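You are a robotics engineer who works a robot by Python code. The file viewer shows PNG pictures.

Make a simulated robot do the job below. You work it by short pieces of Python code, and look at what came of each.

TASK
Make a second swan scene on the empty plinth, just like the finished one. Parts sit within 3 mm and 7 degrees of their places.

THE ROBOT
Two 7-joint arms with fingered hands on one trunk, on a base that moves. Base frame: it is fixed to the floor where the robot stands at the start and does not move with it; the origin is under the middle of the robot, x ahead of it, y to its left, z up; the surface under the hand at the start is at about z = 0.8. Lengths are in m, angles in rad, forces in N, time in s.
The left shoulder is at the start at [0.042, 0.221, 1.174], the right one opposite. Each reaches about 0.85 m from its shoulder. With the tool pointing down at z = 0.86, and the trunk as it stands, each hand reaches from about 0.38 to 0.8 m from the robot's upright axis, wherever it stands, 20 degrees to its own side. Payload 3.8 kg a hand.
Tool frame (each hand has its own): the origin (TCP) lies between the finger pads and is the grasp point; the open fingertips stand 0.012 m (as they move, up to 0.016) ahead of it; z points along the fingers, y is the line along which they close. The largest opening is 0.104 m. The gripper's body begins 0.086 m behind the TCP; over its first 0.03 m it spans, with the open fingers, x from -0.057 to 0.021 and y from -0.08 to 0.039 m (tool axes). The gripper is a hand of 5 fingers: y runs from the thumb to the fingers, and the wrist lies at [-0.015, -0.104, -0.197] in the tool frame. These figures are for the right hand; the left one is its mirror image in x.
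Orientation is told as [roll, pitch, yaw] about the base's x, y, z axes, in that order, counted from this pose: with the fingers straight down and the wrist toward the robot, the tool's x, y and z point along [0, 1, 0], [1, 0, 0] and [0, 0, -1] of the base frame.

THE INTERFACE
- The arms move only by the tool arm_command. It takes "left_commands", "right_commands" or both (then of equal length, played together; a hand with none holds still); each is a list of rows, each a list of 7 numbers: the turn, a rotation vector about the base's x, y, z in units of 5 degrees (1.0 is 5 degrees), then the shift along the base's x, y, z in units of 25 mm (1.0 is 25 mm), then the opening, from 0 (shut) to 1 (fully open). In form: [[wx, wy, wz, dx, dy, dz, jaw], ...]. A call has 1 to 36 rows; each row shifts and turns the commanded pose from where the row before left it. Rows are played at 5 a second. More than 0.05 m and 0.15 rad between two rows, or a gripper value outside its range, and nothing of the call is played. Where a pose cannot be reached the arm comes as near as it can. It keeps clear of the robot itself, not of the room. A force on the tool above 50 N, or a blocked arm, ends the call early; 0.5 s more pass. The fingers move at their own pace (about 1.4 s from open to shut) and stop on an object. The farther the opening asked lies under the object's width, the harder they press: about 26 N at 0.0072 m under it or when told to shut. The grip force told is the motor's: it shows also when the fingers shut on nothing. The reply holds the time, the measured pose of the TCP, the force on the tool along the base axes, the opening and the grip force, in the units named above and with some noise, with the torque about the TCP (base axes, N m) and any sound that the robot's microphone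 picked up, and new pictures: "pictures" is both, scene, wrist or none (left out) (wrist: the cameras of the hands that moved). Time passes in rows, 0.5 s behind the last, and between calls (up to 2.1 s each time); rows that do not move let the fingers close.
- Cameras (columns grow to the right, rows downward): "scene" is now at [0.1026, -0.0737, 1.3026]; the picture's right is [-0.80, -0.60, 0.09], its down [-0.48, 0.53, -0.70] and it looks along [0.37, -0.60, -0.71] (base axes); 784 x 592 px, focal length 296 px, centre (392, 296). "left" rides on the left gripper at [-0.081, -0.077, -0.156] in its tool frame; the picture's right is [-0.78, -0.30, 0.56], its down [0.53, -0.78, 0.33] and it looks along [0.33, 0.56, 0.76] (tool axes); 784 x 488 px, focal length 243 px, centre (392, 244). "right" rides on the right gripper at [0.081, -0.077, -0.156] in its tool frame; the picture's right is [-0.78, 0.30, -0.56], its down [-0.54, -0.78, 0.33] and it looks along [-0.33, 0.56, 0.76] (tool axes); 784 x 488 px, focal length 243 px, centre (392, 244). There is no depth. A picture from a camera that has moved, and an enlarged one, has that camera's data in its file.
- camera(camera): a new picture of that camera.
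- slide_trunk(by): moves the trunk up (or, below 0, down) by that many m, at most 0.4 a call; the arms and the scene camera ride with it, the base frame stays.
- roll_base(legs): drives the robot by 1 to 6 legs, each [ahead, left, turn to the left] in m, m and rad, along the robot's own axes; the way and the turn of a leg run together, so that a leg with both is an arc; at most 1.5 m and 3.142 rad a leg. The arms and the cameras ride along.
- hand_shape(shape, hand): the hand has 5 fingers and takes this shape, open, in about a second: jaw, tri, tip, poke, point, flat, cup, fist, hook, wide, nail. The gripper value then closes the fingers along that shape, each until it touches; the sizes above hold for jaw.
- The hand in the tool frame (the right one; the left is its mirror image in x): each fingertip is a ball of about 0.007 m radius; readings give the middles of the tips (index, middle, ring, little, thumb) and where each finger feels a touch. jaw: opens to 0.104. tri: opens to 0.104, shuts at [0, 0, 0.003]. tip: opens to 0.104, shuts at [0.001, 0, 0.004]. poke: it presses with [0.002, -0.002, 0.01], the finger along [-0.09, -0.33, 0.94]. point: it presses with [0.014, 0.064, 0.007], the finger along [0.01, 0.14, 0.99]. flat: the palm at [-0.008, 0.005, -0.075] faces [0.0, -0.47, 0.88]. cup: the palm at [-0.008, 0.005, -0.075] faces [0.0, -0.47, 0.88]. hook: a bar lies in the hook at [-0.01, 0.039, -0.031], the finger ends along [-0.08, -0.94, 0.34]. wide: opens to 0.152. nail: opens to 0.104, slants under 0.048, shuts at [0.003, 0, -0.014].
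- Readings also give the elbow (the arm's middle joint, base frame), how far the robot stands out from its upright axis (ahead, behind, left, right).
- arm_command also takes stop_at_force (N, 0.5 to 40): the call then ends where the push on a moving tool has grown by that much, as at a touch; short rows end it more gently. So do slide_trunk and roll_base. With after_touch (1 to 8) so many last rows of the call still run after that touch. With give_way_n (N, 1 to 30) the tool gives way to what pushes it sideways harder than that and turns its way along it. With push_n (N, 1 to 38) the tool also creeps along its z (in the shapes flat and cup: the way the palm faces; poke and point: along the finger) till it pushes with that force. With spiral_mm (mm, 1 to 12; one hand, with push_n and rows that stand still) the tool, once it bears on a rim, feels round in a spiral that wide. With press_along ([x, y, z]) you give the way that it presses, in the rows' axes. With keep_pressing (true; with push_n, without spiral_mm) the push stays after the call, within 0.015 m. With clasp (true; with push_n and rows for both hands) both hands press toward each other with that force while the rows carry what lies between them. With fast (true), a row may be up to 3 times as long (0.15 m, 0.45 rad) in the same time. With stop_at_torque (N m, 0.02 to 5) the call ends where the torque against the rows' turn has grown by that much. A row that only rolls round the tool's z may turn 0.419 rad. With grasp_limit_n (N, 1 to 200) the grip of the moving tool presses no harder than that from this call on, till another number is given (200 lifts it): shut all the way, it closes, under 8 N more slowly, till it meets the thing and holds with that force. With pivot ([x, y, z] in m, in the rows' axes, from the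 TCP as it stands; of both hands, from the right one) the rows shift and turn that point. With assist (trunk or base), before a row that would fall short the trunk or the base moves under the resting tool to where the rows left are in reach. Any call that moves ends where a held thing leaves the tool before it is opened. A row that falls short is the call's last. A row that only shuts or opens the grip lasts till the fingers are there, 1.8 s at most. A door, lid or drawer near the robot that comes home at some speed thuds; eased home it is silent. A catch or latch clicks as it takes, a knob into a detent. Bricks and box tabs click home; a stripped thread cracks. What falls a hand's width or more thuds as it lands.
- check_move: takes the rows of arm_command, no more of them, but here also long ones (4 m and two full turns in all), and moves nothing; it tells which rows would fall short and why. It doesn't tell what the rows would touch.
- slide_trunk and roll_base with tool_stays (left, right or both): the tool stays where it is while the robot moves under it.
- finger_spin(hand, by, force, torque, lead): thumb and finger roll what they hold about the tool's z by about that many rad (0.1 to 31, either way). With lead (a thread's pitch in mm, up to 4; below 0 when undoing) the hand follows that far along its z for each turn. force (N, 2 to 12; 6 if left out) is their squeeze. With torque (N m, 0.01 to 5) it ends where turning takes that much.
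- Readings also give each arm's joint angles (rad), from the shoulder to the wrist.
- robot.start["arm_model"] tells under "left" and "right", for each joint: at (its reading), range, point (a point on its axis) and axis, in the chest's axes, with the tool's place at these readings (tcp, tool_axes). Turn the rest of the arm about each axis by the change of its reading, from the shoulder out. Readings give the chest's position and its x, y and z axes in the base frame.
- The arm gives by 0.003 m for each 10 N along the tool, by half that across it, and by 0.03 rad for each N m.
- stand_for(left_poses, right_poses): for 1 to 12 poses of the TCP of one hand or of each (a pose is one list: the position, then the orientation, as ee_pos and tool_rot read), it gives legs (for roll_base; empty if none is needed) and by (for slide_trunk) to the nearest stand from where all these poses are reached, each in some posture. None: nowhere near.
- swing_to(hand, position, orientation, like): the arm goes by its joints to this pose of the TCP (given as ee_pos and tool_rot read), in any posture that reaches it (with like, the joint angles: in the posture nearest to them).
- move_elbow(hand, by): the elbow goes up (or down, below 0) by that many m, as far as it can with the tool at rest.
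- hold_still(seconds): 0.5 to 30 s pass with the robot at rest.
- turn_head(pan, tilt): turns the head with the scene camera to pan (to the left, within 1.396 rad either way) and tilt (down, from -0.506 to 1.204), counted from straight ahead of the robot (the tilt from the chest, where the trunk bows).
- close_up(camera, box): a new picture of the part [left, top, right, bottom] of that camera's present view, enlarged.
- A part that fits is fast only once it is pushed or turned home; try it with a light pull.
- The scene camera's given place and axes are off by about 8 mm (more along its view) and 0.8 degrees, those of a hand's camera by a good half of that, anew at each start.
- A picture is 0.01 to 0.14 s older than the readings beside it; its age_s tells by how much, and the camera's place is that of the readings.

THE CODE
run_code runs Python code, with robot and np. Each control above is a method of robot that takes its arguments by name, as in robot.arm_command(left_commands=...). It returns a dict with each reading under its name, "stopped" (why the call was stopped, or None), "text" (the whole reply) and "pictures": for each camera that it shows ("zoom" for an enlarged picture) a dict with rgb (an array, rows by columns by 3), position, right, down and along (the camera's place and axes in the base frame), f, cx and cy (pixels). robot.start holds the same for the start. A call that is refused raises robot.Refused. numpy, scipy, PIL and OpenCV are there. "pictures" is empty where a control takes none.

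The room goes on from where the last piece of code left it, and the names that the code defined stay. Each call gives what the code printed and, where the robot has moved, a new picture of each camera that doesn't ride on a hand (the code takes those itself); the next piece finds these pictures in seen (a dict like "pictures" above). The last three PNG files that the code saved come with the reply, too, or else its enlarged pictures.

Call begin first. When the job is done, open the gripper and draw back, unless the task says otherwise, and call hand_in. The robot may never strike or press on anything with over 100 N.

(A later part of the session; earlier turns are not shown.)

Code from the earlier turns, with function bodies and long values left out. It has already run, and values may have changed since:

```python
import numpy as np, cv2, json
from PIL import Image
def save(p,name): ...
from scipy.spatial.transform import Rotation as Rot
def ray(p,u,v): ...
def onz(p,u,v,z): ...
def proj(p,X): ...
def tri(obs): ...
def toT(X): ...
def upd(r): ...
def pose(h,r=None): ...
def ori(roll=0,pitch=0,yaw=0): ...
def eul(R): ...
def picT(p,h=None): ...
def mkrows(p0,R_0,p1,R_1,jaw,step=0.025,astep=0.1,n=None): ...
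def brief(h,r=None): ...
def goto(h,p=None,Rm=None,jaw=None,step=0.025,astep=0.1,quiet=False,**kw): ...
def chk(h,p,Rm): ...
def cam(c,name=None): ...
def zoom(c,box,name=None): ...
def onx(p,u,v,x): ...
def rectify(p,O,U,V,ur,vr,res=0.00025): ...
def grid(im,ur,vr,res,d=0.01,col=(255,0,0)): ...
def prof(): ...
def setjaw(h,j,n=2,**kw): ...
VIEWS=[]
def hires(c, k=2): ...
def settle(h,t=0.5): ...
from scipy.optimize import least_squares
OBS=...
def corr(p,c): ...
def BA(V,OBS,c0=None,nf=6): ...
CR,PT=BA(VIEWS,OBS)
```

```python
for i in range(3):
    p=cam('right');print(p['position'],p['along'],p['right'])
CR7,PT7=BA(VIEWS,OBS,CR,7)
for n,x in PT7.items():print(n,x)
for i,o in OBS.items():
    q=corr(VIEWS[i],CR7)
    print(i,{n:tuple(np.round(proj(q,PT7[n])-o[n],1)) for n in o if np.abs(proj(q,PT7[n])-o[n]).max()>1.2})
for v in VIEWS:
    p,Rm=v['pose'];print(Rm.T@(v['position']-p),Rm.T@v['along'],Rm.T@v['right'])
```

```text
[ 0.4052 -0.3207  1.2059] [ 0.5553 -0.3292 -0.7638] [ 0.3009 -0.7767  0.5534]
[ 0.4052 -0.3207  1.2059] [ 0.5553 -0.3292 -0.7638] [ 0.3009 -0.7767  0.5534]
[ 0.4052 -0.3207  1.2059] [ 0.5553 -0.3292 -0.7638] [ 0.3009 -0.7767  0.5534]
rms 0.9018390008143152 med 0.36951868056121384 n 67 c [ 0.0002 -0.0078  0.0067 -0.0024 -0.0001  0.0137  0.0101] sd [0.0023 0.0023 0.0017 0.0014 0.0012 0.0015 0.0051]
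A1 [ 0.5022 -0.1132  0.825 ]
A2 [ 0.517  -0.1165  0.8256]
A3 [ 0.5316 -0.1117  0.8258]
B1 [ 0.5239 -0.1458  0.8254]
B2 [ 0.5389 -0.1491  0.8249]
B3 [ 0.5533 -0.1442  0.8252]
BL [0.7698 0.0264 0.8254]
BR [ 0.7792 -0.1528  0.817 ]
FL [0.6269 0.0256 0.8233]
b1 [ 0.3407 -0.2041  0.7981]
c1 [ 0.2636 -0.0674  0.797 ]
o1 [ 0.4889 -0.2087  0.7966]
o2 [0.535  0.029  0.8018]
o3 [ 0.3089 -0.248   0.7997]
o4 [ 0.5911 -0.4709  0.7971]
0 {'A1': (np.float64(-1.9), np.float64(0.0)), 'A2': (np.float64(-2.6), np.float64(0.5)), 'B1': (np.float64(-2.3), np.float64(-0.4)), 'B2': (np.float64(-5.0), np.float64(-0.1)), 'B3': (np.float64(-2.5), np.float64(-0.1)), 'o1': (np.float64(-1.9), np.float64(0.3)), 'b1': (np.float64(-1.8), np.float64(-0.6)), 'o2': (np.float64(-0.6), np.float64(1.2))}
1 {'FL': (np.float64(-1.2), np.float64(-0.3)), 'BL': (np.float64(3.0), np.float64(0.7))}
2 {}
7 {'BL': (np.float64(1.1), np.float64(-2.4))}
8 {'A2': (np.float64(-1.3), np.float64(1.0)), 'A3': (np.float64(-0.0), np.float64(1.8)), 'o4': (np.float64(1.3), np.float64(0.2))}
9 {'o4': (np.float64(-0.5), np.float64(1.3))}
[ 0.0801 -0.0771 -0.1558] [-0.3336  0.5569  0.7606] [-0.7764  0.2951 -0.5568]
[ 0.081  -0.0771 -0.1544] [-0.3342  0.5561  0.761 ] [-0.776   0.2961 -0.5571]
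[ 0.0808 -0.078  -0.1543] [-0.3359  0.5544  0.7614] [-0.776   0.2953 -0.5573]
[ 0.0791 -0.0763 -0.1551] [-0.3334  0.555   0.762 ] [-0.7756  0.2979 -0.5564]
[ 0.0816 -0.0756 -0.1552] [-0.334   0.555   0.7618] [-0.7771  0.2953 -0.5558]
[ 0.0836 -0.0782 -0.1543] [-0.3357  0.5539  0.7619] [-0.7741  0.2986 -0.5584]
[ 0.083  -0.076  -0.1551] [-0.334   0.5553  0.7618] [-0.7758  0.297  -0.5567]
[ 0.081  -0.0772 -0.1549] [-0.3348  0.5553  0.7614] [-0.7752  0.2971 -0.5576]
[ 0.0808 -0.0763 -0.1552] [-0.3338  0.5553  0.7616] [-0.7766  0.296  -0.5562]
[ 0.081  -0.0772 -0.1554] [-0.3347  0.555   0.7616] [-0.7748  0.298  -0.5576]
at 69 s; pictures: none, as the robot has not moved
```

```python
for i in range(6):
    r=settle('right');p=cam('right');pp,Rm=pose('right')
    print(r['time_s'],pp,np.round(eul(Rm),2),p['position'],p['along'],Rm.T@(p['position']-pp),r['robot x, y, heading'],r['chest position'],r['right_joint angles'])
r=robot.camera(camera='right');print(r.keys(),r['text'])
```

```text
69.5 [ 0.4826 -0.4007  1.05  ] [0.29 0.06 0.17] [ 0.4052 -0.3207  1.2059] [ 0.5555 -0.3288 -0.7637] [ 0.081  -0.0773 -0.1554] [0.0013, 0.002, -0.452] [0.0027, -0.0018, 1.1784] [1.115, 1.58, -0.791, 1.96, 1.41, -1.168, 0.417]
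70.0 [ 0.4826 -0.4007  1.05  ] [0.29 0.06 0.17] [ 0.4052 -0.3207  1.2059] [ 0.5555 -0.3287 -0.7638] [ 0.081  -0.0773 -0.1554] [0.0013, 0.002, -0.452] [0.0027, -0.0018, 1.1784] [1.115, 1.58, -0.791, 1.96, 1.41, -1.168, 0.417]
70.5 [ 0.4826 -0.4007  1.05  ] [0.29 0.06 0.17] [ 0.4052 -0.3207  1.2059] [ 0.5555 -0.3288 -0.7637] [ 0.081  -0.0773 -0.1554] [0.0013, 0.002, -0.452] [0.0027, -0.0018, 1.1784] [1.115, 1.58, -0.791, 1.96, 1.41, -1.168, 0.417]
71.1 [ 0.4826 -0.4007  1.05  ] [0.29 0.06 0.17] [ 0.4052 -0.3207  1.2059] [ 0.5555 -0.3288 -0.7637] [ 0.081  -0.0773 -0.1554] [0.0013, 0.002, -0.452] [0.0027, -0.0018, 1.1784] [1.115, 1.58, -0.791, 1.96, 1.41, -1.168, 0.417]
71.6 [ 0.4826 -0.4007  1.05  ] [0.29 0.06 0.17] [ 0.4052 -0.3207  1.2059] [ 0.5555 -0.3289 -0.7637] [ 0.081  -0.0773 -0.1554] [0.0013, 0.002, -0.452] [0.0027, -0.0018, 1.1784] [1.115, 1.58, -0.791, 1.96, 1.41, -1.168, 0.417]
72.1 [ 0.4826 -0.4007  1.05  ] [0.29 0.06 0.17] [ 0.4052 -0.3207  1.2059] [ 0.5555 -0.3288 -0.7637] [ 0.081  -0.0773 -0.1554] [0.0013, 0.002, -0.452] [0.0027, -0.0018, 1.1784] [1.115, 1.58, -0.791, 1.96, 1.41, -1.168, 0.417]
dict_keys(['stopped', 'text', 'taken', 'pictures']) taken
at 72 s; pictures: scene
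```

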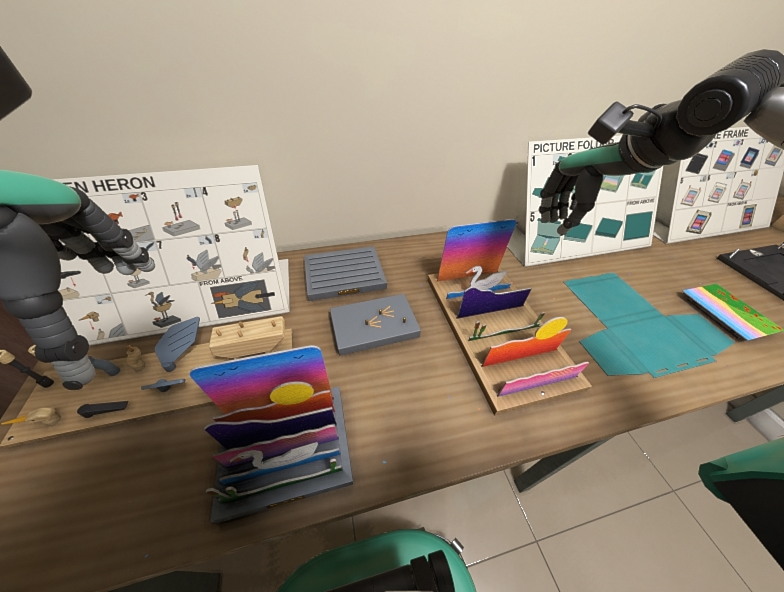

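```python
def gray(im): return cv2.cvtColor(im,cv2.COLOR_RGB2GRAY).astype(np.float32)
handmask=np.zeros((976,1568),np.uint8)
cv2.fillPoly(handmask,[np.array([(735,610),(755,520),(820,430),(940,375),(1020,390),(1150,460),(1420,660),(1568,650),(1568,976),(1200,976),(1020,730),(860,760),(745,700)])],1)
def visible(q,X,m=15):
    u,v=proj(q,X)
    if (np.array(X)-q['position'])@q['along']<0.02: return False
    H,W=q['rgb'].shape[:2]
    return m<u<W-m and m<v<H-m and not handmask[int(v),int(u)]
def match(qa,qb,X,U,V,h=0.008,s=0.004,res=0.0002):
    A=rectify(qa,X,U,V,(-h,h+1e-9),(-h,h+1e-9),res).astype(np.float32)
    B=rectify(qb,X,U,V,(-h-s,h+s+1e-9),(-h-s,h+s+1e-9),res).astype(np.float32)
    A=cv2.GaussianBlur(A,(0,0),2);B=cv2.GaussianBlur(B,(0,0),2)
    M=cv2.matchTemplate(B,A,cv2.TM_CCOEFF_NORMED)
    _,mx,_,(i,j)=cv2.minMaxLoc(M)
    if not(0<i<M.shape[1]-1 and 0<j<M.shape[0]-1):return None,0
    di=0.5*(M[j,i-1]-M[j,i+1])/(M[j,i-1]-2*M[j,i]+M[j,i+1]);dj=0.5*(M[j-1,i]-M[j+1,i])/(M[j-1,i]-2*M[j,i]+M[j+1,i])
    return np.array(X)+np.array(U)*((i+di)*res-s)+np.array(V)*((j+dj)*res-s),mx
ex,ey,ez=np.eye(3)
Q=[corr(v,CR) for v in VIEWS]
# rectified top view for inspection
ur=(-0.05,0.17);vr=(-0.80,-0.60)
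ims=[grid(rectify(Q[i],[0,0,0.824],-ey,-ex,ur,vr,0.0004),ur,vr,0.0004) for i in (2,3,4,7)]
Image.fromarray(np.vstack([np.hstack(ims[:2]),np.hstack(ims[2:])])).save('a.png')
save(VIEWS[3],'v4.png')
```

```text
at 72 s; pictures: a.png, v4.png
```

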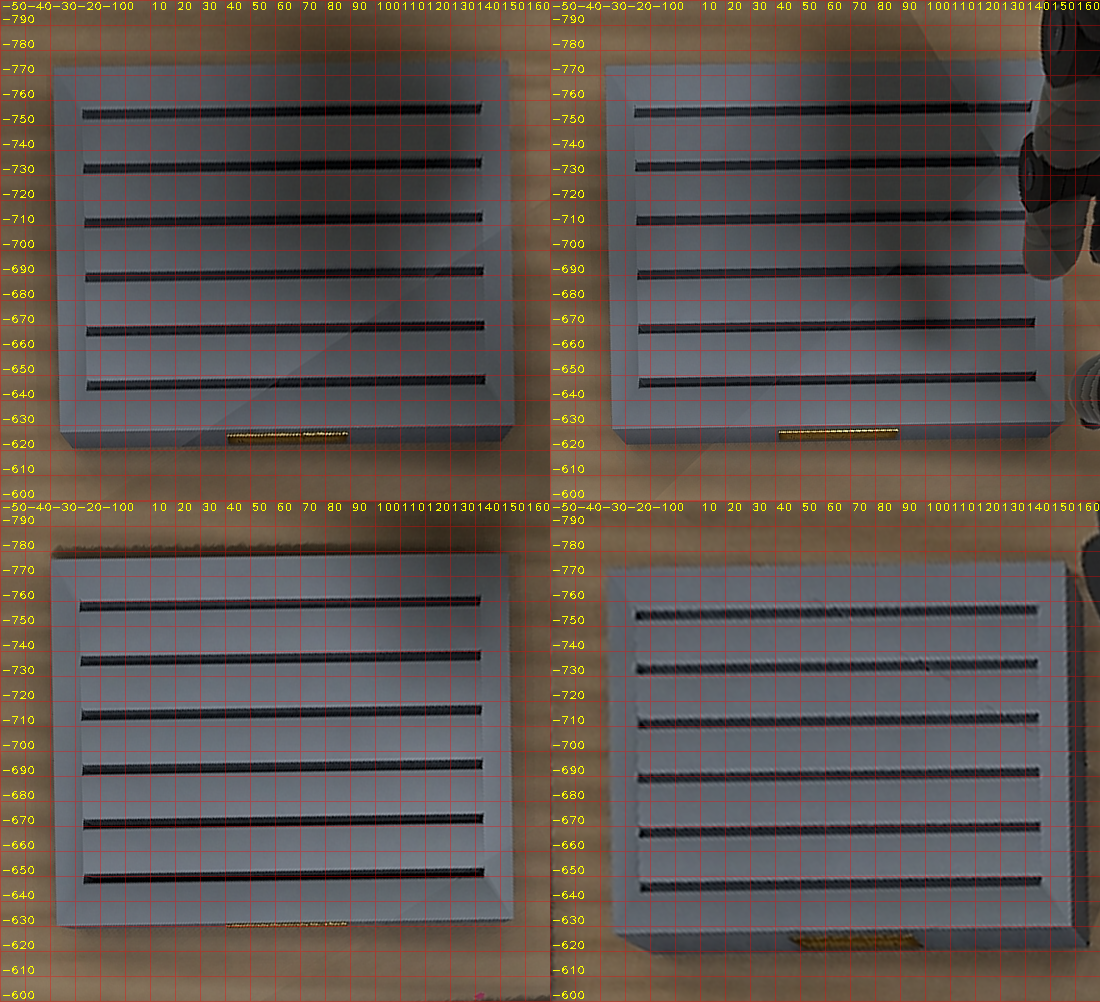

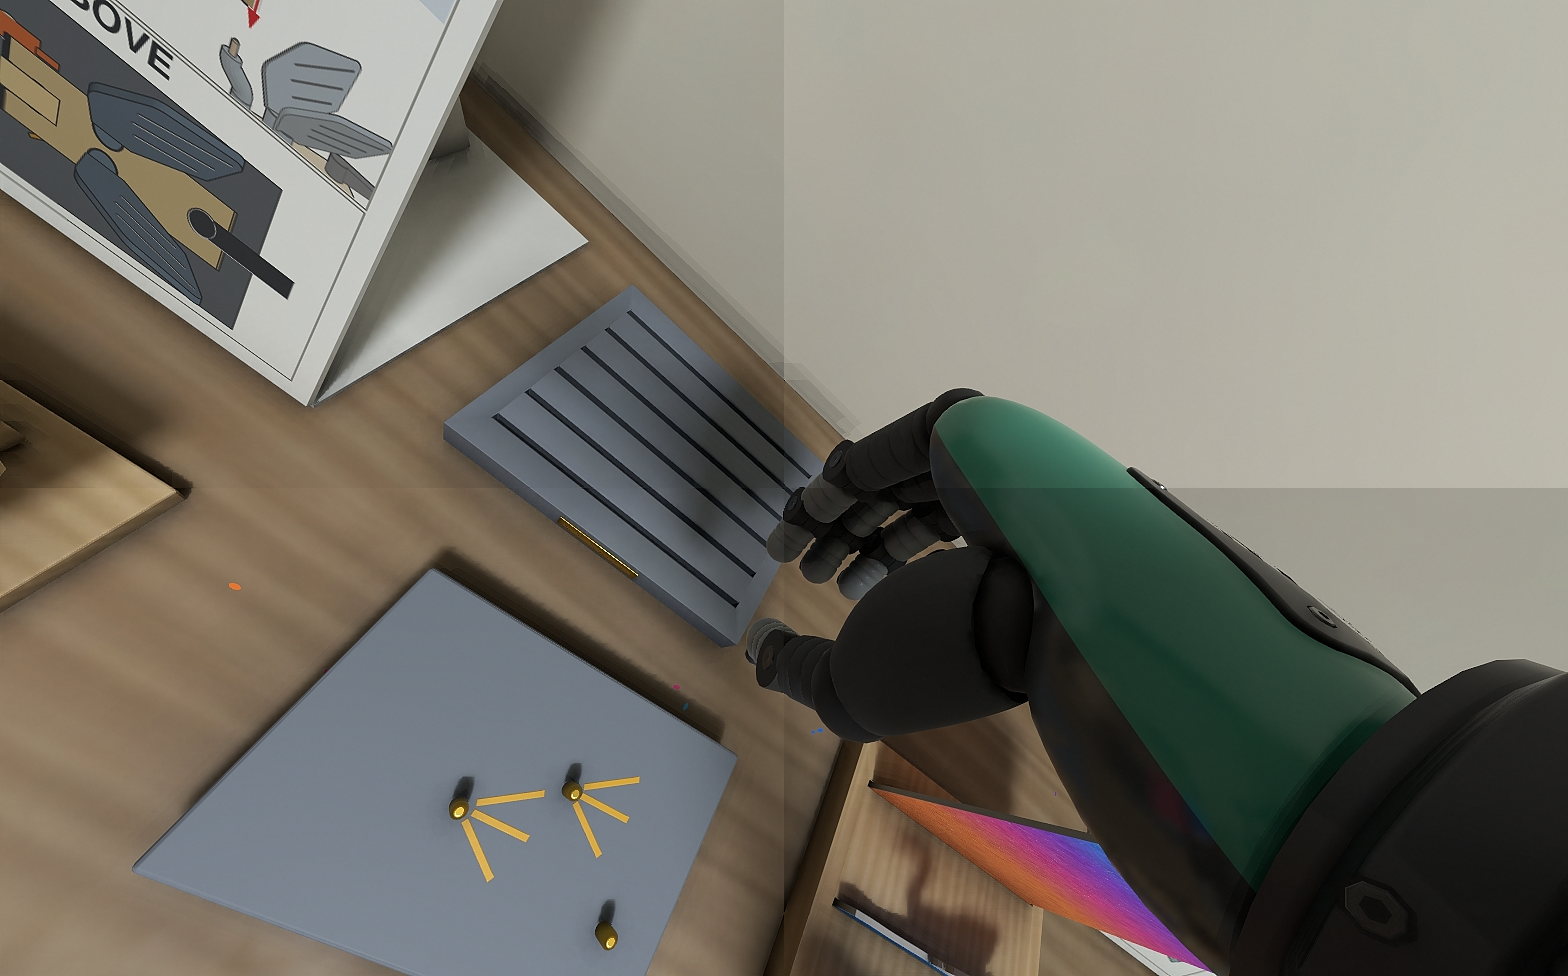

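```python
LM={n:(PT[n],2) for n in ['A1','A2','A3','B1','B2','B3','o1','o2']}
LM.update({n:(PT[n],7) for n in ['b1','c1','o3','o4']})
for k in range(6):
    LM[f'L{k}']=(np.array([0.6463+0.0217*k,0.0148+0.0004*k,0.824]),2)
    LM[f'R{k}']=(np.array([0.6483+0.0217*k,-0.1438+0.0003*k,0.824]),2)
def autoobs(Q,LM,s=0.006,thr=0.75):
    O={i:{} for i in range(len(Q))}
    for n,(X,ref) in LM.items():
        for i,q in enumerate(Q):
            if not visible(q,X,25):continue
            Y,sc=match(Q[ref],q,X,ex,ey,h=0.006,s=s)
            if Y is not None and sc>thr: O[i][n]=tuple(proj(q,Y))
    return O
OB2=autoobs(Q,LM)
print({i:len(o) for i,o in OB2.items()})
C6,P6=BA(VIEWS,OB2,CR,6)
C7,P7=BA(VIEWS,OB2,CR,7)
def resid(V,OB,c,P):
    for i,o in OB.items():
        q=corr(V[i],c);e=np.array([proj(q,P[n])-o[n] for n in o if n in P])
        if len(e):print(i,len(e),'mean',np.round(np.median(e,0),2),'sd',np.round(e.std(0),2))
resid(VIEWS,OB2,C6,P6)
# alternative: camera pose from the ee reading
Ct=np.mean([v['pose'][1].T@np.stack([v['right'],v['down'],v['along']],1) for v in VIEWS],0);pt=np.mean([v['pose'][1].T@(v['position']-v['pose'][0]) for v in VIEWS],0)
V2=[]
for v in VIEWS:
    q=dict(v);p,Rm=v['pose'];q['position']=p+Rm@pt;q['right'],q['down'],q['along']=(Rm@Ct).T;V2.append(q)
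Cb,Pb=BA(V2,OB2,CR,6)
resid(V2,OB2,Cb,Pb)
for n in P6:print(n,P6[n],Pb[n])
```

```text
{0: 11, 1: 15, 2: 20, 3: 14, 4: 19, 5: 15, 6: 20, 7: 23, 8: 13, 9: 22}
rms 1.072530125141665 med 0.6143282402088062 n 172 c [-0.0045  0.0006  0.0033 -0.0063 -0.0023  0.0164] sd [0.0016 0.0012 0.0009 0.0006 0.0008 0.0005]
rms 1.0598731702183346 med 0.5239489472750165 n 172 c [-0.0038 -0.0002  0.0032 -0.0064 -0.0021  0.0144  0.0081] sd [0.0016 0.0011 0.0009 0.0005 0.0008 0.0008 0.0026]
0 11 mean [-0.93 -0.2 ] sd [0.3  0.27]
1 15 mean [ 1.35 -0.53] sd [0.72 0.8 ]
2 20 mean [-0.38 -0.9 ] sd [0.16 0.27]
3 14 mean [-1.12  0.17] sd [0.41 0.44]
4 19 mean [0.46 1.01] sd [0.33 0.46]
5 15 mean [ 0.75 -0.99] sd [0.17 0.67]
6 20 mean [0.11 2.5 ] sd [0.11 0.84]
7 23 mean [ 0.36 -0.29] sd [0.75 0.47]
8 13 mean [0.02 0.67] sd [0.42 0.34]
9 22 mean [-0.35  0.02] sd [0.26 0.48]
rms 0.8164518210493376 med 0.4000433970265078 n 172 c [-0.0028 -0.0043  0.0046 -0.0012 -0.0015  0.0147] sd [0.0011 0.0008 0.0008 0.0004 0.0006 0.0004]
0 11 mean [-1.1   0.13] sd [0.4  0.32]
1 15 mean [0.64 0.05] sd [0.24 0.35]
2 20 mean [-0.16  0.41] sd [0.4  0.23]
3 14 mean [1.55 0.16] sd [0.88 0.34]
4 19 mean [-0.26 -0.31] sd [0.22 0.28]
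5 15 mean [-1.12  0.38] sd [0.29 0.21]
6 20 mean [ 0.09 -1.46] sd [0.17 0.44]
7 23 mean [-0.12 -0.54] sd [0.36 0.24]
8 13 mean [-0.34 -0.1 ] sd [0.25 0.2 ]
9 22 mean [0.38 0.46] sd [0.27 0.42]
A1 [ 0.5029 -0.1121  0.8213] [ 0.5031 -0.1141  0.8261]
A2 [ 0.5178 -0.1156  0.8215] [ 0.5181 -0.1175  0.8262]
A3 [ 0.5324 -0.1106  0.822 ] [ 0.5326 -0.1126  0.8266]
B1 [ 0.5247 -0.1453  0.8216] [ 0.525  -0.1472  0.8261]
B2 [ 0.5397 -0.1484  0.8217] [ 0.54   -0.1503  0.8262]
B3 [ 0.5543 -0.1436  0.8219] [ 0.5546 -0.1454  0.8263]
L0 [0.6488 0.0174 0.8174] [0.6483 0.0156 0.8223]
L1 [0.6708 0.0179 0.8171] [0.6703 0.0161 0.8221]
L2 [0.6927 0.0183 0.8173] [0.6921 0.0165 0.8222]
L3 [0.7146 0.0187 0.8174] [0.7141 0.0169 0.8221]
L4 [0.7358 0.0186 0.8179] [0.7362 0.0171 0.8223]
L5 [0.7576 0.019  0.8181] [0.7581 0.0176 0.8223]
R0 [ 0.6508 -0.1432  0.8177] [ 0.6511 -0.145   0.8215]
R1 [ 0.6729 -0.1428  0.8176] [ 0.6731 -0.1448  0.8223]
R2 [ 0.6949 -0.1425  0.8177] [ 0.695  -0.1445  0.8223]
R3 [ 0.7169 -0.1423  0.8177] [ 0.717  -0.1442  0.8223]
R4 [ 0.7389 -0.1419  0.8177] [ 0.739  -0.1438  0.8223]
R5 [ 0.7608 -0.1417  0.818 ] [ 0.7609 -0.1434  0.8227]
b1 [ 0.3415 -0.2029  0.7946] [ 0.3422 -0.2044  0.7996]
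c1 [ 0.2645 -0.0669  0.7954] [ 0.2657 -0.0689  0.8   ]
o1 [ 0.4888 -0.2081  0.7959] [ 0.4895 -0.2098  0.8002]
o2 [0.5365 0.0307 0.7977] [0.5362 0.0297 0.7999]
o3 [ 0.3088 -0.2469  0.7945] [ 0.3096 -0.2483  0.7996]
o4 [ 0.59   -0.471   0.7992] [ 0.5913 -0.4718  0.8024]
at 72 s; pictures: none, as the robot has not moved
```

```python
def mkcam(v,pos,C):
    q=dict(v);q['position']=np.array(pos);q['right'],q['down'],q['along']=C.T;return q
def Cof(q): return np.stack([q['right'],q['down'],q['along']],1)
def orth(C):
    U,_,Vt=np.linalg.svd(C);return U@Vt
Ct=orth(Ct)
names=sorted(Pb);nV=len(VIEWS)
def fullBA(usef=False):
    def unpack(x): return x[:7],x[7:7+6*nV].reshape(nV,6),x[7+6*nV:].reshape(-1,3)
    def cams(c,d):
        out=[]
        for v,e in zip(VIEWS,d):
            p,Rm=v['pose'];p=p+e[3:];Rm=Rot.from_rotvec(e[:3]).as_matrix()@Rm
            q=mkcam(v,p+Rm@(pt+Ct@c[3:6]),Rm@Ct@Rot.from_rotvec(c[:3]).as_matrix());q['f']=v['f']*(1+c[6]);out.append(q)
        return out
    def res(x):
        c,d,X=unpack(x);out=[]
        for i,q in enumerate(cams(c,d)):
            ks=[k for k,n in enumerate(names) if n in OB2[i]]
            out.append((proj(q,X[ks])-np.array([OB2[i][names[k]] for k in ks])).ravel()/0.2)
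        out+= [d[:,:3].ravel()/0.0015,d[:,3:].ravel()/0.0005,[c[6]/(0.02 if usef else 1e-6)]]
        return np.concatenate(out)
    x0=np.r_[Cb,0,np.zeros(6*nV),np.ravel([Pb[n] for n in names])]
    s=least_squares(res,x0,loss='soft_l1',x_scale=0.001)
    c,d,X=unpack(s.x);cov=np.linalg.inv(s.jac.T@s.jac)
    m=len(s.fun)-6*nV-1
    print('px med',np.median(np.abs(s.fun[:m]))*0.2,'rms',np.sqrt(np.mean(s.fun[:m]**2))*0.2,'c',c,'sd',np.sqrt(np.diag(cov))[:7]);print(np.round(d*1000,2))
    return c,d,dict(zip(names,X)),cams(c,d)
cf,df,Pf,Qf=fullBA(True)
cH,dH,PH,QH=fullBA(False)
for n in names:print(n,PH[n],Pf[n])
HE_p=pt+Ct@cH[3:6];HE_C=Ct@Rot.from_rotvec(cH[:3]).as_matrix();print(HE_p,HE_C)
```

```text
px med 0.03795605387927026 rms 0.0877060748505652 c [-0.0024 -0.0061  0.0035 -0.0011 -0.002   0.014   0.0006] sd [0.0015 0.0013 0.0016 0.0007 0.0007 0.001  0.0007]
[[ 0.07  0.8  -0.8  -0.4  -0.08  0.2 ]
 [ 0.19 -1.49 -1.33  0.27  0.09 -0.37]
 [-0.04  0.25 -0.82 -0.73  0.16  0.22]
 [ 1.18  0.23  1.57  0.16 -0.57  0.51]
 [ 1.39 -0.38 -0.23 -0.05  0.03 -0.41]
 [ 0.26  1.13  0.63 -0.16  0.24 -0.58]
 [-0.03 -1.02 -1.03  0.29  0.47  0.17]
 [-0.29 -0.74  0.7   0.09  0.09 -0.04]
 [-0.66  0.07  0.08  0.19 -0.05  0.09]
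 [-1.74  0.63  0.39  0.03 -0.75  0.05]]
px med 0.04005726652633257 rms 0.08797105853182877 c [-0.0026 -0.0061  0.0036 -0.001  -0.0021  0.0141  0.    ] sd [0.0014 0.0013 0.0016 0.0007 0.0007 0.001  0.    ]
[[ 0.05  0.81 -0.85 -0.39 -0.07  0.2 ]
 [ 0.21 -1.52 -1.35  0.27  0.08 -0.39]
 [-0.02  0.24 -0.79 -0.71  0.16  0.21]
 [ 1.22  0.24  1.57  0.15 -0.57  0.52]
 [ 1.46 -0.39 -0.18 -0.04  0.03 -0.42]
 [ 0.27  0.97  0.77 -0.18  0.25 -0.56]
 [-0.12 -0.98 -1.09  0.31  0.48  0.2 ]
 [-0.29 -0.69  0.67  0.11  0.1  -0.06]
 [-0.67  0.03  0.05  0.17 -0.07  0.06]
 [-1.71  0.73  0.36  0.02 -0.76  0.07]]
A1 [ 0.5026 -0.1135  0.8255] [ 0.5026 -0.1135  0.8255]
A2 [ 0.5176 -0.1169  0.8256] [ 0.5176 -0.1169  0.8256]
A3 [ 0.5323 -0.1119  0.8259] [ 0.5322 -0.1119  0.8259]
B1 [ 0.5246 -0.1466  0.8256] [ 0.5246 -0.1466  0.8255]
B2 [ 0.5397 -0.1498  0.8256] [ 0.5397 -0.1497  0.8256]
B3 [ 0.5543 -0.1449  0.8257] [ 0.5543 -0.1448  0.8257]
L0 [0.6486 0.017  0.8214] [0.6485 0.017  0.8213]
L1 [0.6706 0.0174 0.8214] [0.6705 0.0174 0.8214]
L2 [0.6925 0.0179 0.8215] [0.6924 0.0179 0.8214]
L3 [0.7145 0.0183 0.8215] [0.7144 0.0183 0.8215]
L4 [0.7366 0.0187 0.8214] [0.7365 0.0187 0.8214]
L5 [0.7585 0.0192 0.8215] [0.7585 0.0192 0.8214]
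R0 [ 0.6512 -0.1442  0.8213] [ 0.6511 -0.1442  0.8212]
R1 [ 0.6733 -0.1439  0.8213] [ 0.6732 -0.1438  0.8213]
R2 [ 0.6953 -0.1435  0.8213] [ 0.6953 -0.1435  0.8213]
R3 [ 0.7174 -0.1432  0.8213] [ 0.7173 -0.1432  0.8213]
R4 [ 0.7394 -0.1428  0.8213] [ 0.7393 -0.1428  0.8213]
R5 [ 0.7615 -0.1425  0.8213] [ 0.7614 -0.1424  0.8213]
b1 [ 0.3412 -0.2047  0.7994] [ 0.3412 -0.2047  0.7994]
c1 [ 0.264  -0.0684  0.7993] [ 0.264  -0.0685  0.7993]
o1 [ 0.4892 -0.2094  0.7993] [ 0.4892 -0.2094  0.7993]
o2 [0.5357 0.0306 0.7999] [0.5357 0.0306 0.7998]
o3 [ 0.3088 -0.2487  0.7996] [ 0.3088 -0.2488  0.7996]
o4 [ 0.5924 -0.4725  0.8001] [ 0.5924 -0.4724  0.8   ]
[ 0.0783 -0.0678 -0.1443] [[-0.7797 -0.5315 -0.331 ]
 [ 0.2973 -0.7795  0.5514]
 [-0.5511  0.3315  0.7657]]
at 72 s; pictures: none, as the robot has not moved
```

```python
ZP=0.8213
def profile_edges(q,k,ys,z=ZP,hw=0.006):
    out=[]
    for y in ys:
        xc=0.6486+0.022*k+(0.017-y)*0.0165
        im=gray(rectify(q,[xc,y,z],ex,ey,(-hw,hw),(-0.004,0.004),0.00005)).mean(0)
        lo=im[len(im)//2-20:len(im)//2+20].min();l=(np.median(im[:30])+lo)/2;r_=(np.median(im[-30:])+lo)/2
        a=np.argmax(im<l);b=len(im)-np.argmax(im[::-1]<r_)
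        out.append((xc-hw+a*0.00005,xc-hw+b*0.00005))
    return np.array(out)
for i in (2,3,4):
  for k in (0,5):
    e=profile_edges(QH[i],k,[0.008,-0.06,-0.125]);print(i,k,e.mean(1),np.diff(e).ravel())
for i in (2,4):
  for k in range(6):
    o=[]
    for yc in (0.017,-0.144):
        xc=0.6486+0.022*k+(0.017-yc)*0.0165
        im=gray(rectify(QH[i],[xc,yc,ZP],ey,ex,(-0.008,0.008),(-0.0008,0.0008),0.00005)).mean(0)
        t=(im[:40].mean()+im[-40:].mean())/2
        j=np.argmax(im>t) if yc>0 else np.argmax(im<t)
        o.append(yc-0.008+j*0.00005)
    print(i,k,np.array(o),o[0]-o[1],np.mean(o))
ur=(0.24,0.46);vr=(-0.65,-0.27)
ims=[grid(rectify(QH[i],[0,0,0.815],-ey,-ex,ur,vr,0.0004),ur,vr,0.0004,0.02) for i in (7,8,9)]
Image.fromarray(np.hstack(ims)).save('a.png')
```

```text
2 0 [0.6482 0.6495 0.6508] [0.0038 0.0037 0.0038]
2 5 [0.7584 0.7597 0.761 ] [0.0036 0.0037 0.0036]
3 0 [0.6483 0.6496 0.6508] [0.0038 0.0038 0.0039]
3 5 [0.7584 0.7597 0.761 ] [0.0036 0.0036 0.0037]
4 0 [0.6483 0.6497 0.651 ] [0.0037 0.0037 0.0037]
4 5 [0.7584 0.7597 0.761 ] [0.0037 0.0038 0.0037]
2 0 [ 0.0176 -0.1444] 0.162 -0.06335
2 1 [ 0.0179 -0.1439] 0.16175 -0.063025
2 2 [ 0.0184 -0.1435] 0.1619 -0.06255
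2 3 [ 0.0188 -0.1431] 0.16185000000000002 -0.06212500000000001
2 4 [ 0.0192 -0.1427] 0.1619 -0.06175
2 5 [ 0.0197 -0.1424] 0.1621 -0.061399999999999996
4 0 [ 0.0176 -0.1442] 0.1619 -0.0633
4 1 [ 0.0179 -0.1438] 0.16169999999999998 -0.06294999999999999
4 2 [ 0.0183 -0.1434] 0.1617 -0.06255
4 3 [ 0.0188 -0.1431] 0.16185 -0.062175
4 4 [ 0.0192 -0.1426] 0.16175 -0.06167500000000001
4 5 [ 0.0197 -0.1424] 0.16215 -0.061375
at 72 s; pictures: a.png
```

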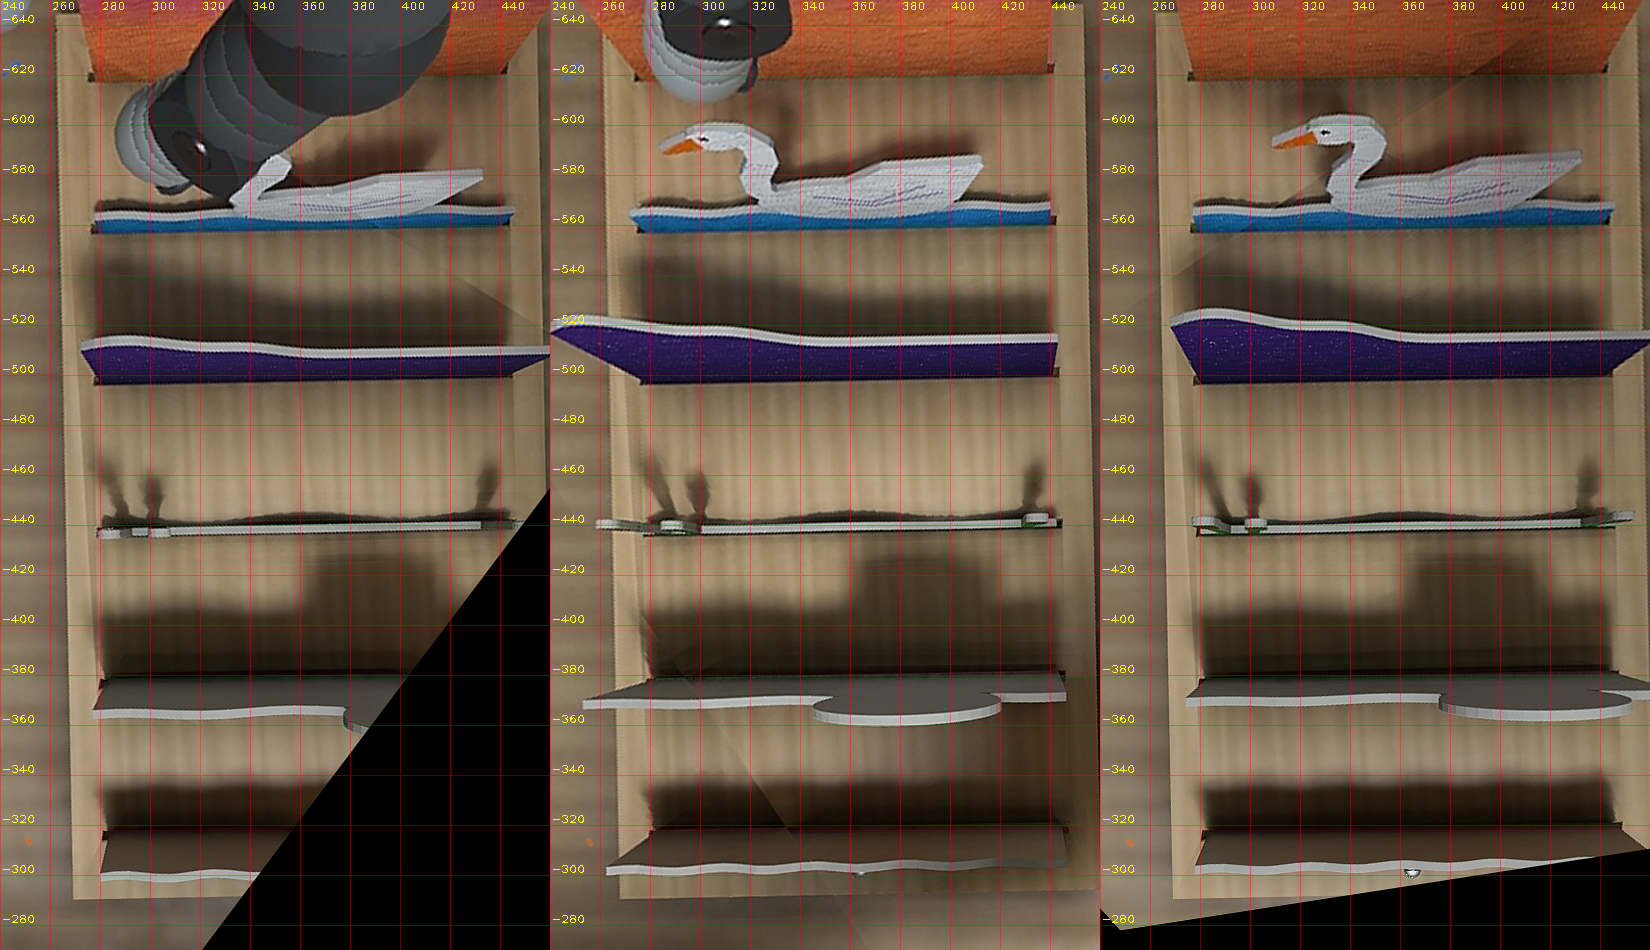

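```python
REF={n:(PH[n],(4 if n[0] in 'LR' else 2) if n not in ['b1','c1','o3','o4'] else 7) for n in PH}
def pnp(q,obs,P,prior=(0.01,0.01)):
    ns=list(obs);X=np.array([P[n] for n in ns]);uv=np.array([obs[n] for n in ns])
    sg=0.25*max(1,q['f']/486/1.5)
    s=least_squares(lambda c:np.r_[((proj(corr(q,c),X)-uv)/sg).ravel(),c[:3]/prior[0],c[3:]/prior[1]],np.zeros(6),loss='cauchy',x_scale=0.001)
    e=proj(corr(q,s.x),X)-uv
    return corr(q,s.x),s.x,e
S3=hires('scene',4)
so={'L0':None}
obs={}
for n,(X,ref) in REF.items():
    Y,sc=match(QH[ref],S3,X+0,ex,ey,h=0.007,s=0.014,res=0.0003)
    if Y is not None and sc>0.7: obs[n]=proj(S3,Y);print(n,np.round((Y-X)*1000,1),round(sc,2))
```

```text
A1 [-5.9  9.8  0. ] 0.99
A2 [-6.2  9.9  0. ] 0.99
A3 [-6.7  9.8  0. ] 0.99
B1 [-6.8 10.   0. ] 0.99
B2 [-7.1 10.1  0. ] 0.99
B3 [-7.3  9.8  0. ] 0.99
L0 [-7.2  6.4  0. ] 0.98
L1 [13.9  6.   0. ] 0.98
L2 [-8.2  5.5  0. ] 0.98
L3 [-8.6  5.2  0. ] 0.98
L4 [-9.   4.8  0. ] 0.97
L5 [-9.6  4.4  0. ] 0.97
R0 [-9.9  8.4  0. ] 0.99
R1 [-10.3   8.2   0. ] 0.99
R2 [-10.8   8.    0. ] 0.98
R3 [-11.3   7.8   0. ] 0.98
R4 [-11.9   7.4   0. ] 0.97
R5 [-12.5   7.1   0. ] 0.96
b1 [-4.6 13.1  0. ] 0.99
c1 [-1.7 12.4  0. ] 0.99
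o1 [-7.  11.3  0. ] 0.91
o2 [-4.5  7.8  0. ] 0.97
at 72 s; pictures: 177_zoom.png, 178_zoom.png, 179_zoom.png
```

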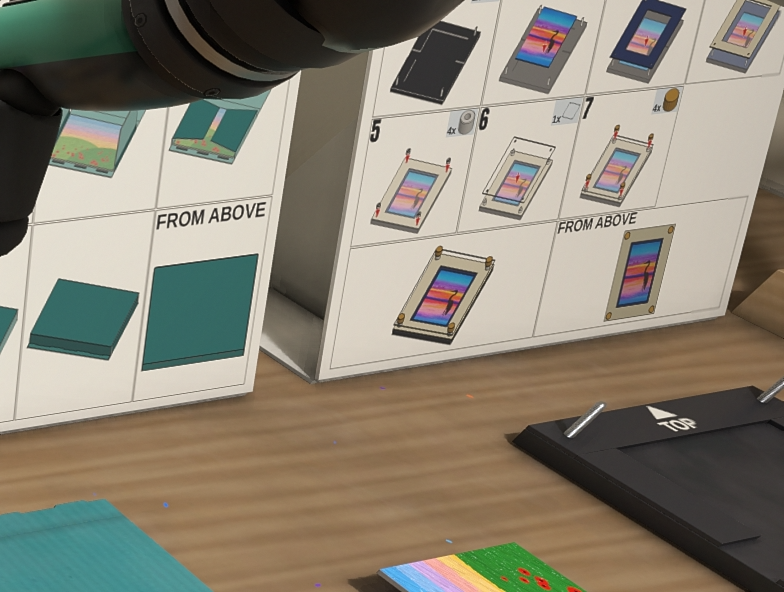

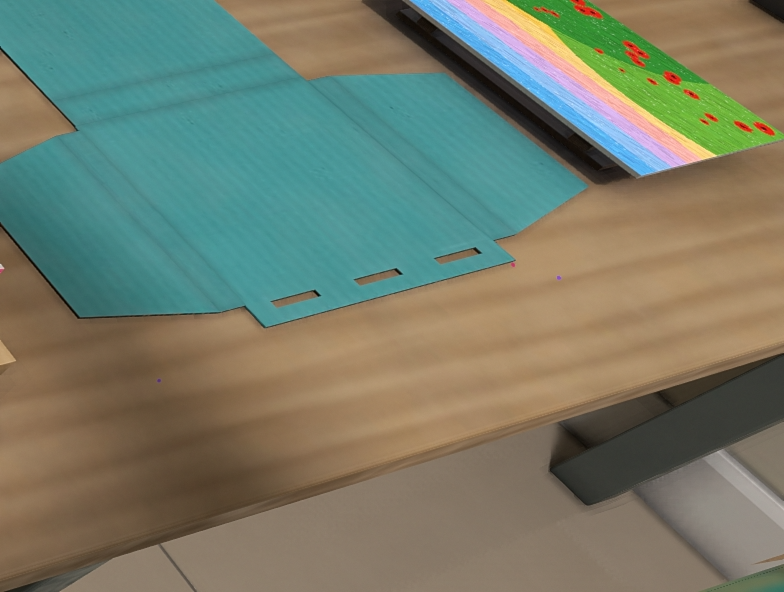

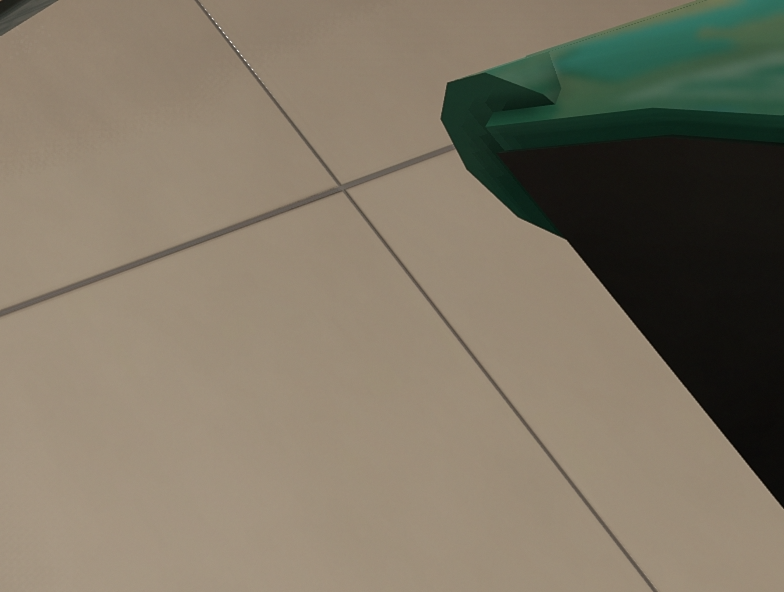

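```python
obs.pop('L1')
S3c,CS,e=pnp(S3,obs,PH,(0.02,0.02));print(CS,np.abs(e).max(),e.std())
ur=(0.25,0.46);vr=(-0.65,-0.28)
ims=[]
for q in (QH[8],QH[9],S3c):
    ims.append(grid(rectify(q,[0,0,0.8175],-ey,-ex,ur,vr,0.0004),ur,vr,0.0004,0.02))
Image.fromarray(np.hstack(ims)).save('a.png')
# card corners
print('card top right',tri([(QH[0],1057,411),(QH[1],951,134),(QH[7],791,46),(QH[8],1109,318)]))
print('card bottom right',tri([(QH[0],744,459),(QH[1],591,368),(QH[2],302,436),(QH[8],837,363)]))
print('rack FL',tri([(QH[7],289,846),(QH[8],402,393),(QH[9],102,946)]))
print('rack BL',tri([(QH[7],788,574),(QH[9],555,383),(QH[0],708,838)]))
```

```text
[ 0.0087 -0.0095 -0.0099  0.0137 -0.0016 -0.0026] 0.5213573637429363 0.210874124278967
card top right (array([0.7523, 0.0753, 1.0652]), [array([ 0.8, -0.1]), array([0.3, 0.2]), array([-1. , -0.1]), array([-0.1,  0.5])])
card bottom right (array([0.6028, 0.0714, 0.8078]), [array([-0. ,  0.3]), array([ 0.7, -0.4]), array([-0.9,  0.5]), array([-0.2, -0. ])])
rack FL (array([ 0.294 , -0.2704,  0.8228]), [array([ 0.8, -0.3]), array([-1.3, -1. ]), array([ 1.7, -1.9])])
rack BL (array([ 0.6413, -0.2626,  0.8198]), [array([ 0.1, -0.2]), array([-0.3,  0.4]), array([0.3, 0.3])])
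at 72 s; pictures: a.png
```

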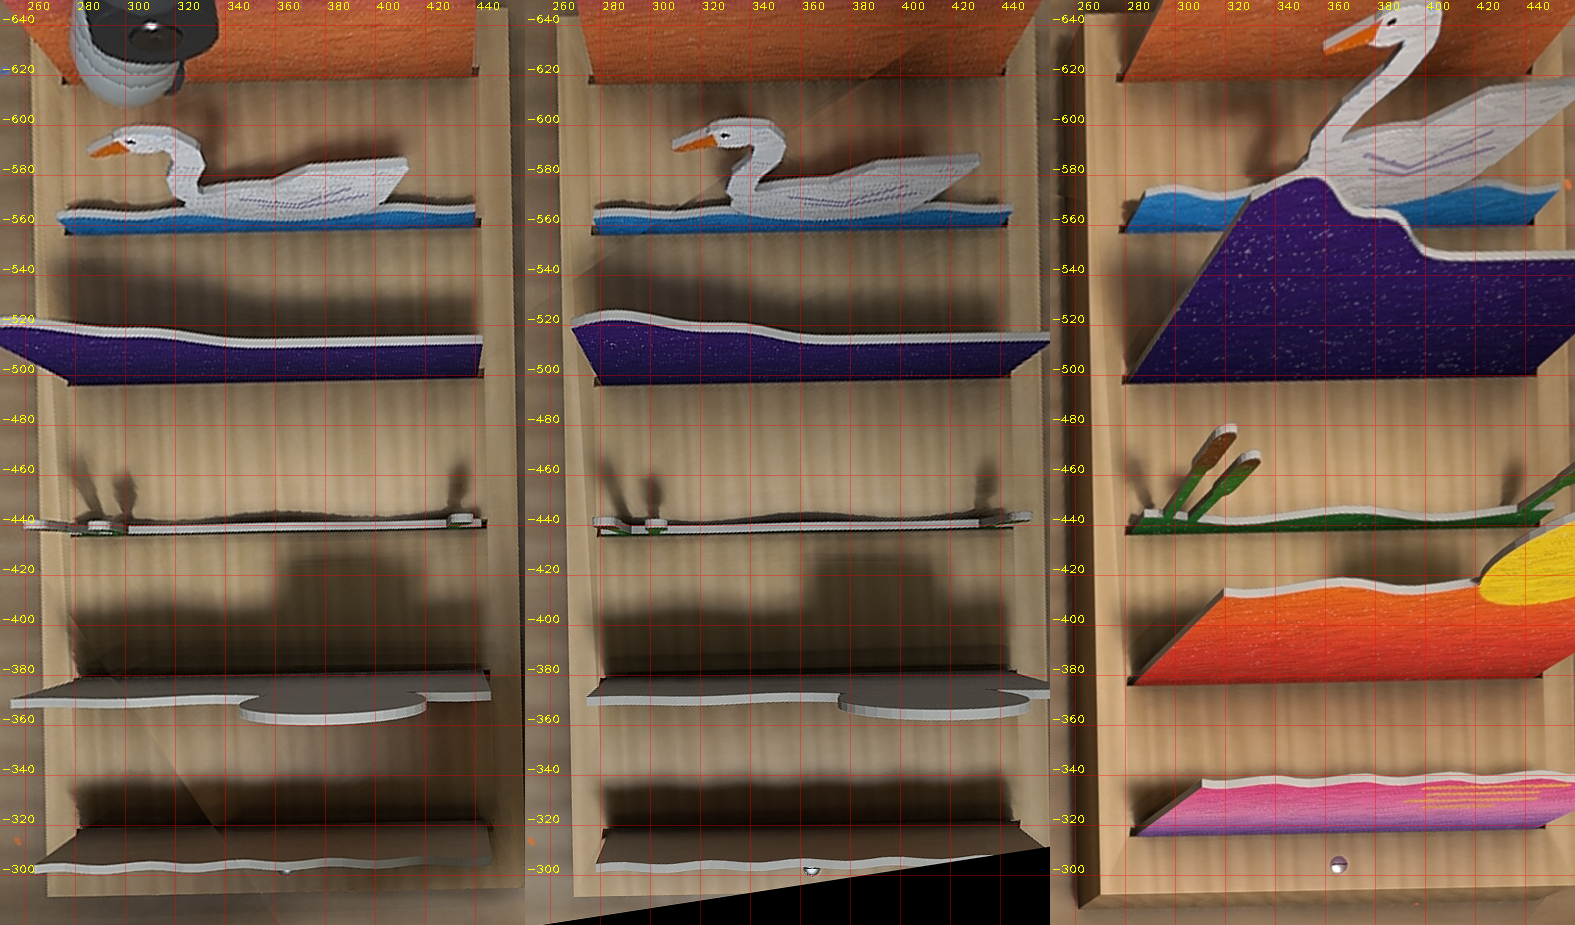

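```python
ZR=0.8196
ims=[]
for q in (QH[7],QH[8],QH[9],S3c):
    row=[]
    for yc in (-0.279,-0.441):
        col=[]
        for k in range(6):
            xc=0.319+0.06*k+(0.003 if yc<-0.4 else 0); y0=yc+0.0012*k-0.003
            ur=(-y0-0.012,-y0+0.012);vr=(-xc-0.008,-xc+0.008)
            col.append(grid(rectify(q,[0,0,ZR],-ey,-ex,ur,vr,0.000125)[:128,:192],ur,vr,0.000125,0.005))
        row.append(np.vstack(col[::-1]))
    ims.append(np.hstack(row))
Image.fromarray(np.hstack(ims)).save('a.png')
```

```text
at 72 s; pictures: a.png
```

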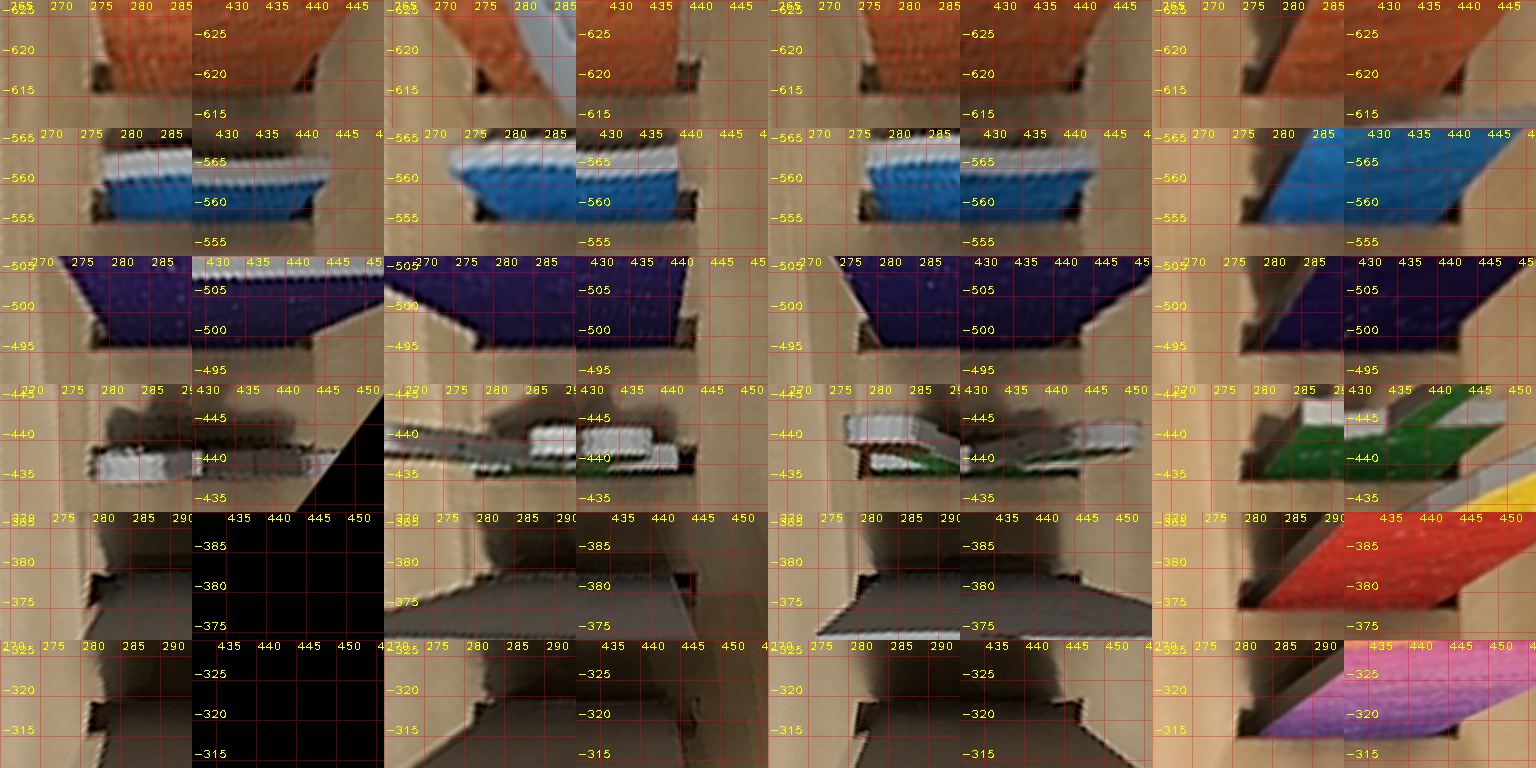

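```python
YAWR=1.04;YAWP=1.1
def frame(yaw):
    a=np.radians(yaw);return np.array([np.cos(a),np.sin(a),0]),np.array([-np.sin(a),np.cos(a),0])
nR,tR=frame(YAWR);nP,tP=frame(YAWP)
def rackc(k): return np.array([0.3189+0.06*k,-0.3625+0.00096*k,ZR])
def plc(k): return np.array([0.6496+0.02202*k,-0.0633+0.0004*k,ZP])
RK=dict(lake=0,sun=1,reeds=2,hill=3,swan=4,sky=5)
PK=dict(reeds=0,swan=1,lake=2,hill=3,sun=4,sky=5)
ims=[]
for n in PK:
    ur=(-0.09,0.09);vr=(-0.16,0.01) if n in('sky','sun','hill') else (-0.08,0.01)
    ims.append(grid(rectify(S3c,rackc(RK[n])-nR*0.0015,-tR,-ez,ur,vr,0.000333),ur,vr,0.000333))
Image.fromarray(np.vstack([np.hstack(ims[:3]),np.hstack(ims[3:])])).save('a.png')
```

```text
at 72 s; pictures: a.png
```

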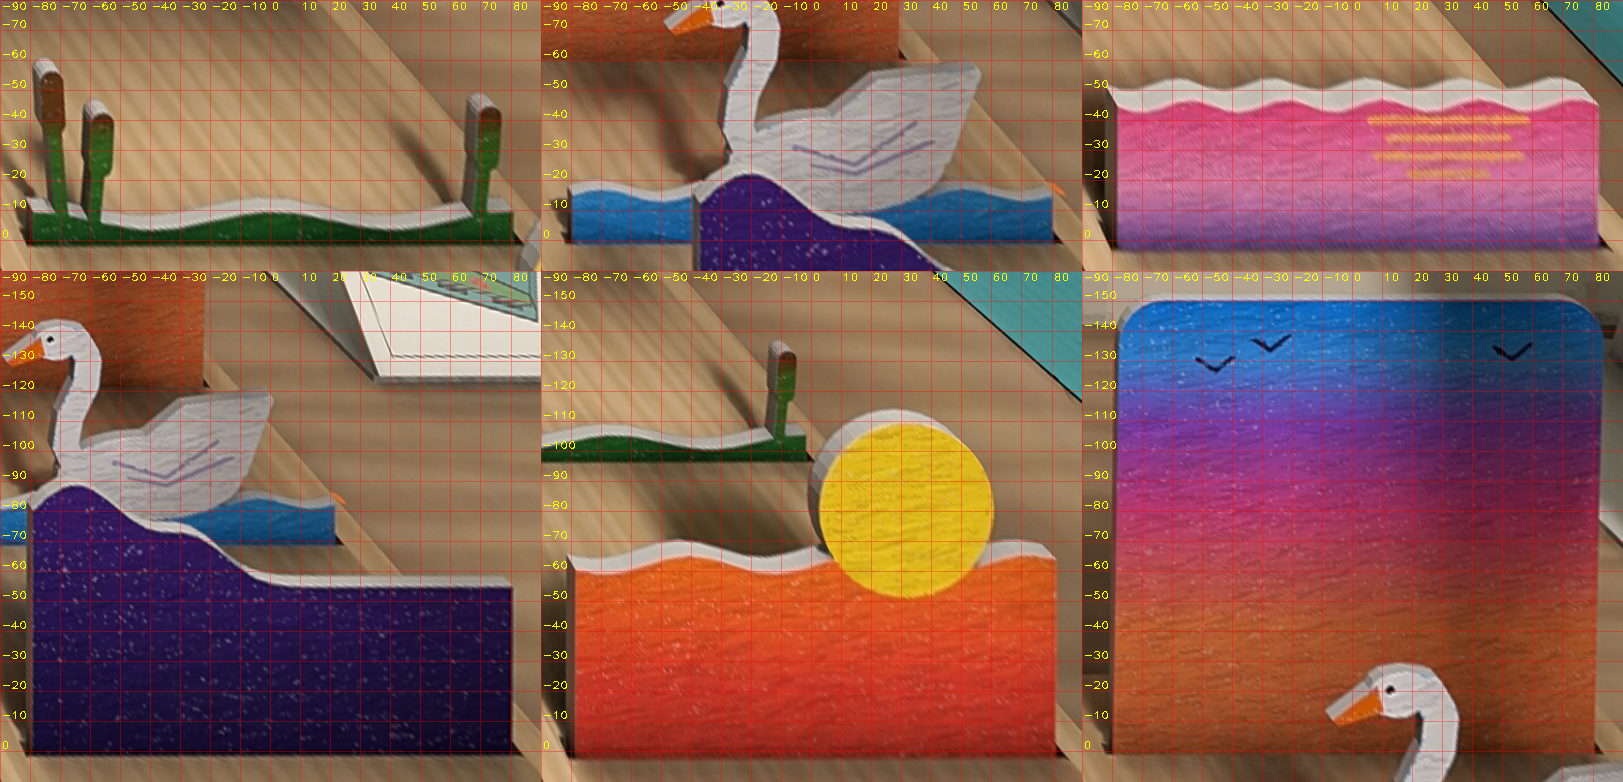

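```python
ur=(-0.19,0.04);vr=(-0.42,-0.21)
ims=[grid(rectify(q,[0,0,ZP],-ey,-ex,ur,vr,0.0004),ur,vr,0.0004) for q in (QH[0],QH[7],S3c)]
Image.fromarray(np.hstack(ims)).save('a.png')
c=proj(S3c,[0.31,0.08,0.86]);Image.fromarray(S3c['rgb'][int(c[1]-420):int(c[1]+420),int(c[0]-420):int(c[0]+420)]).save('b.png')
```

```text
at 72 s; pictures: a.png, b.png
```

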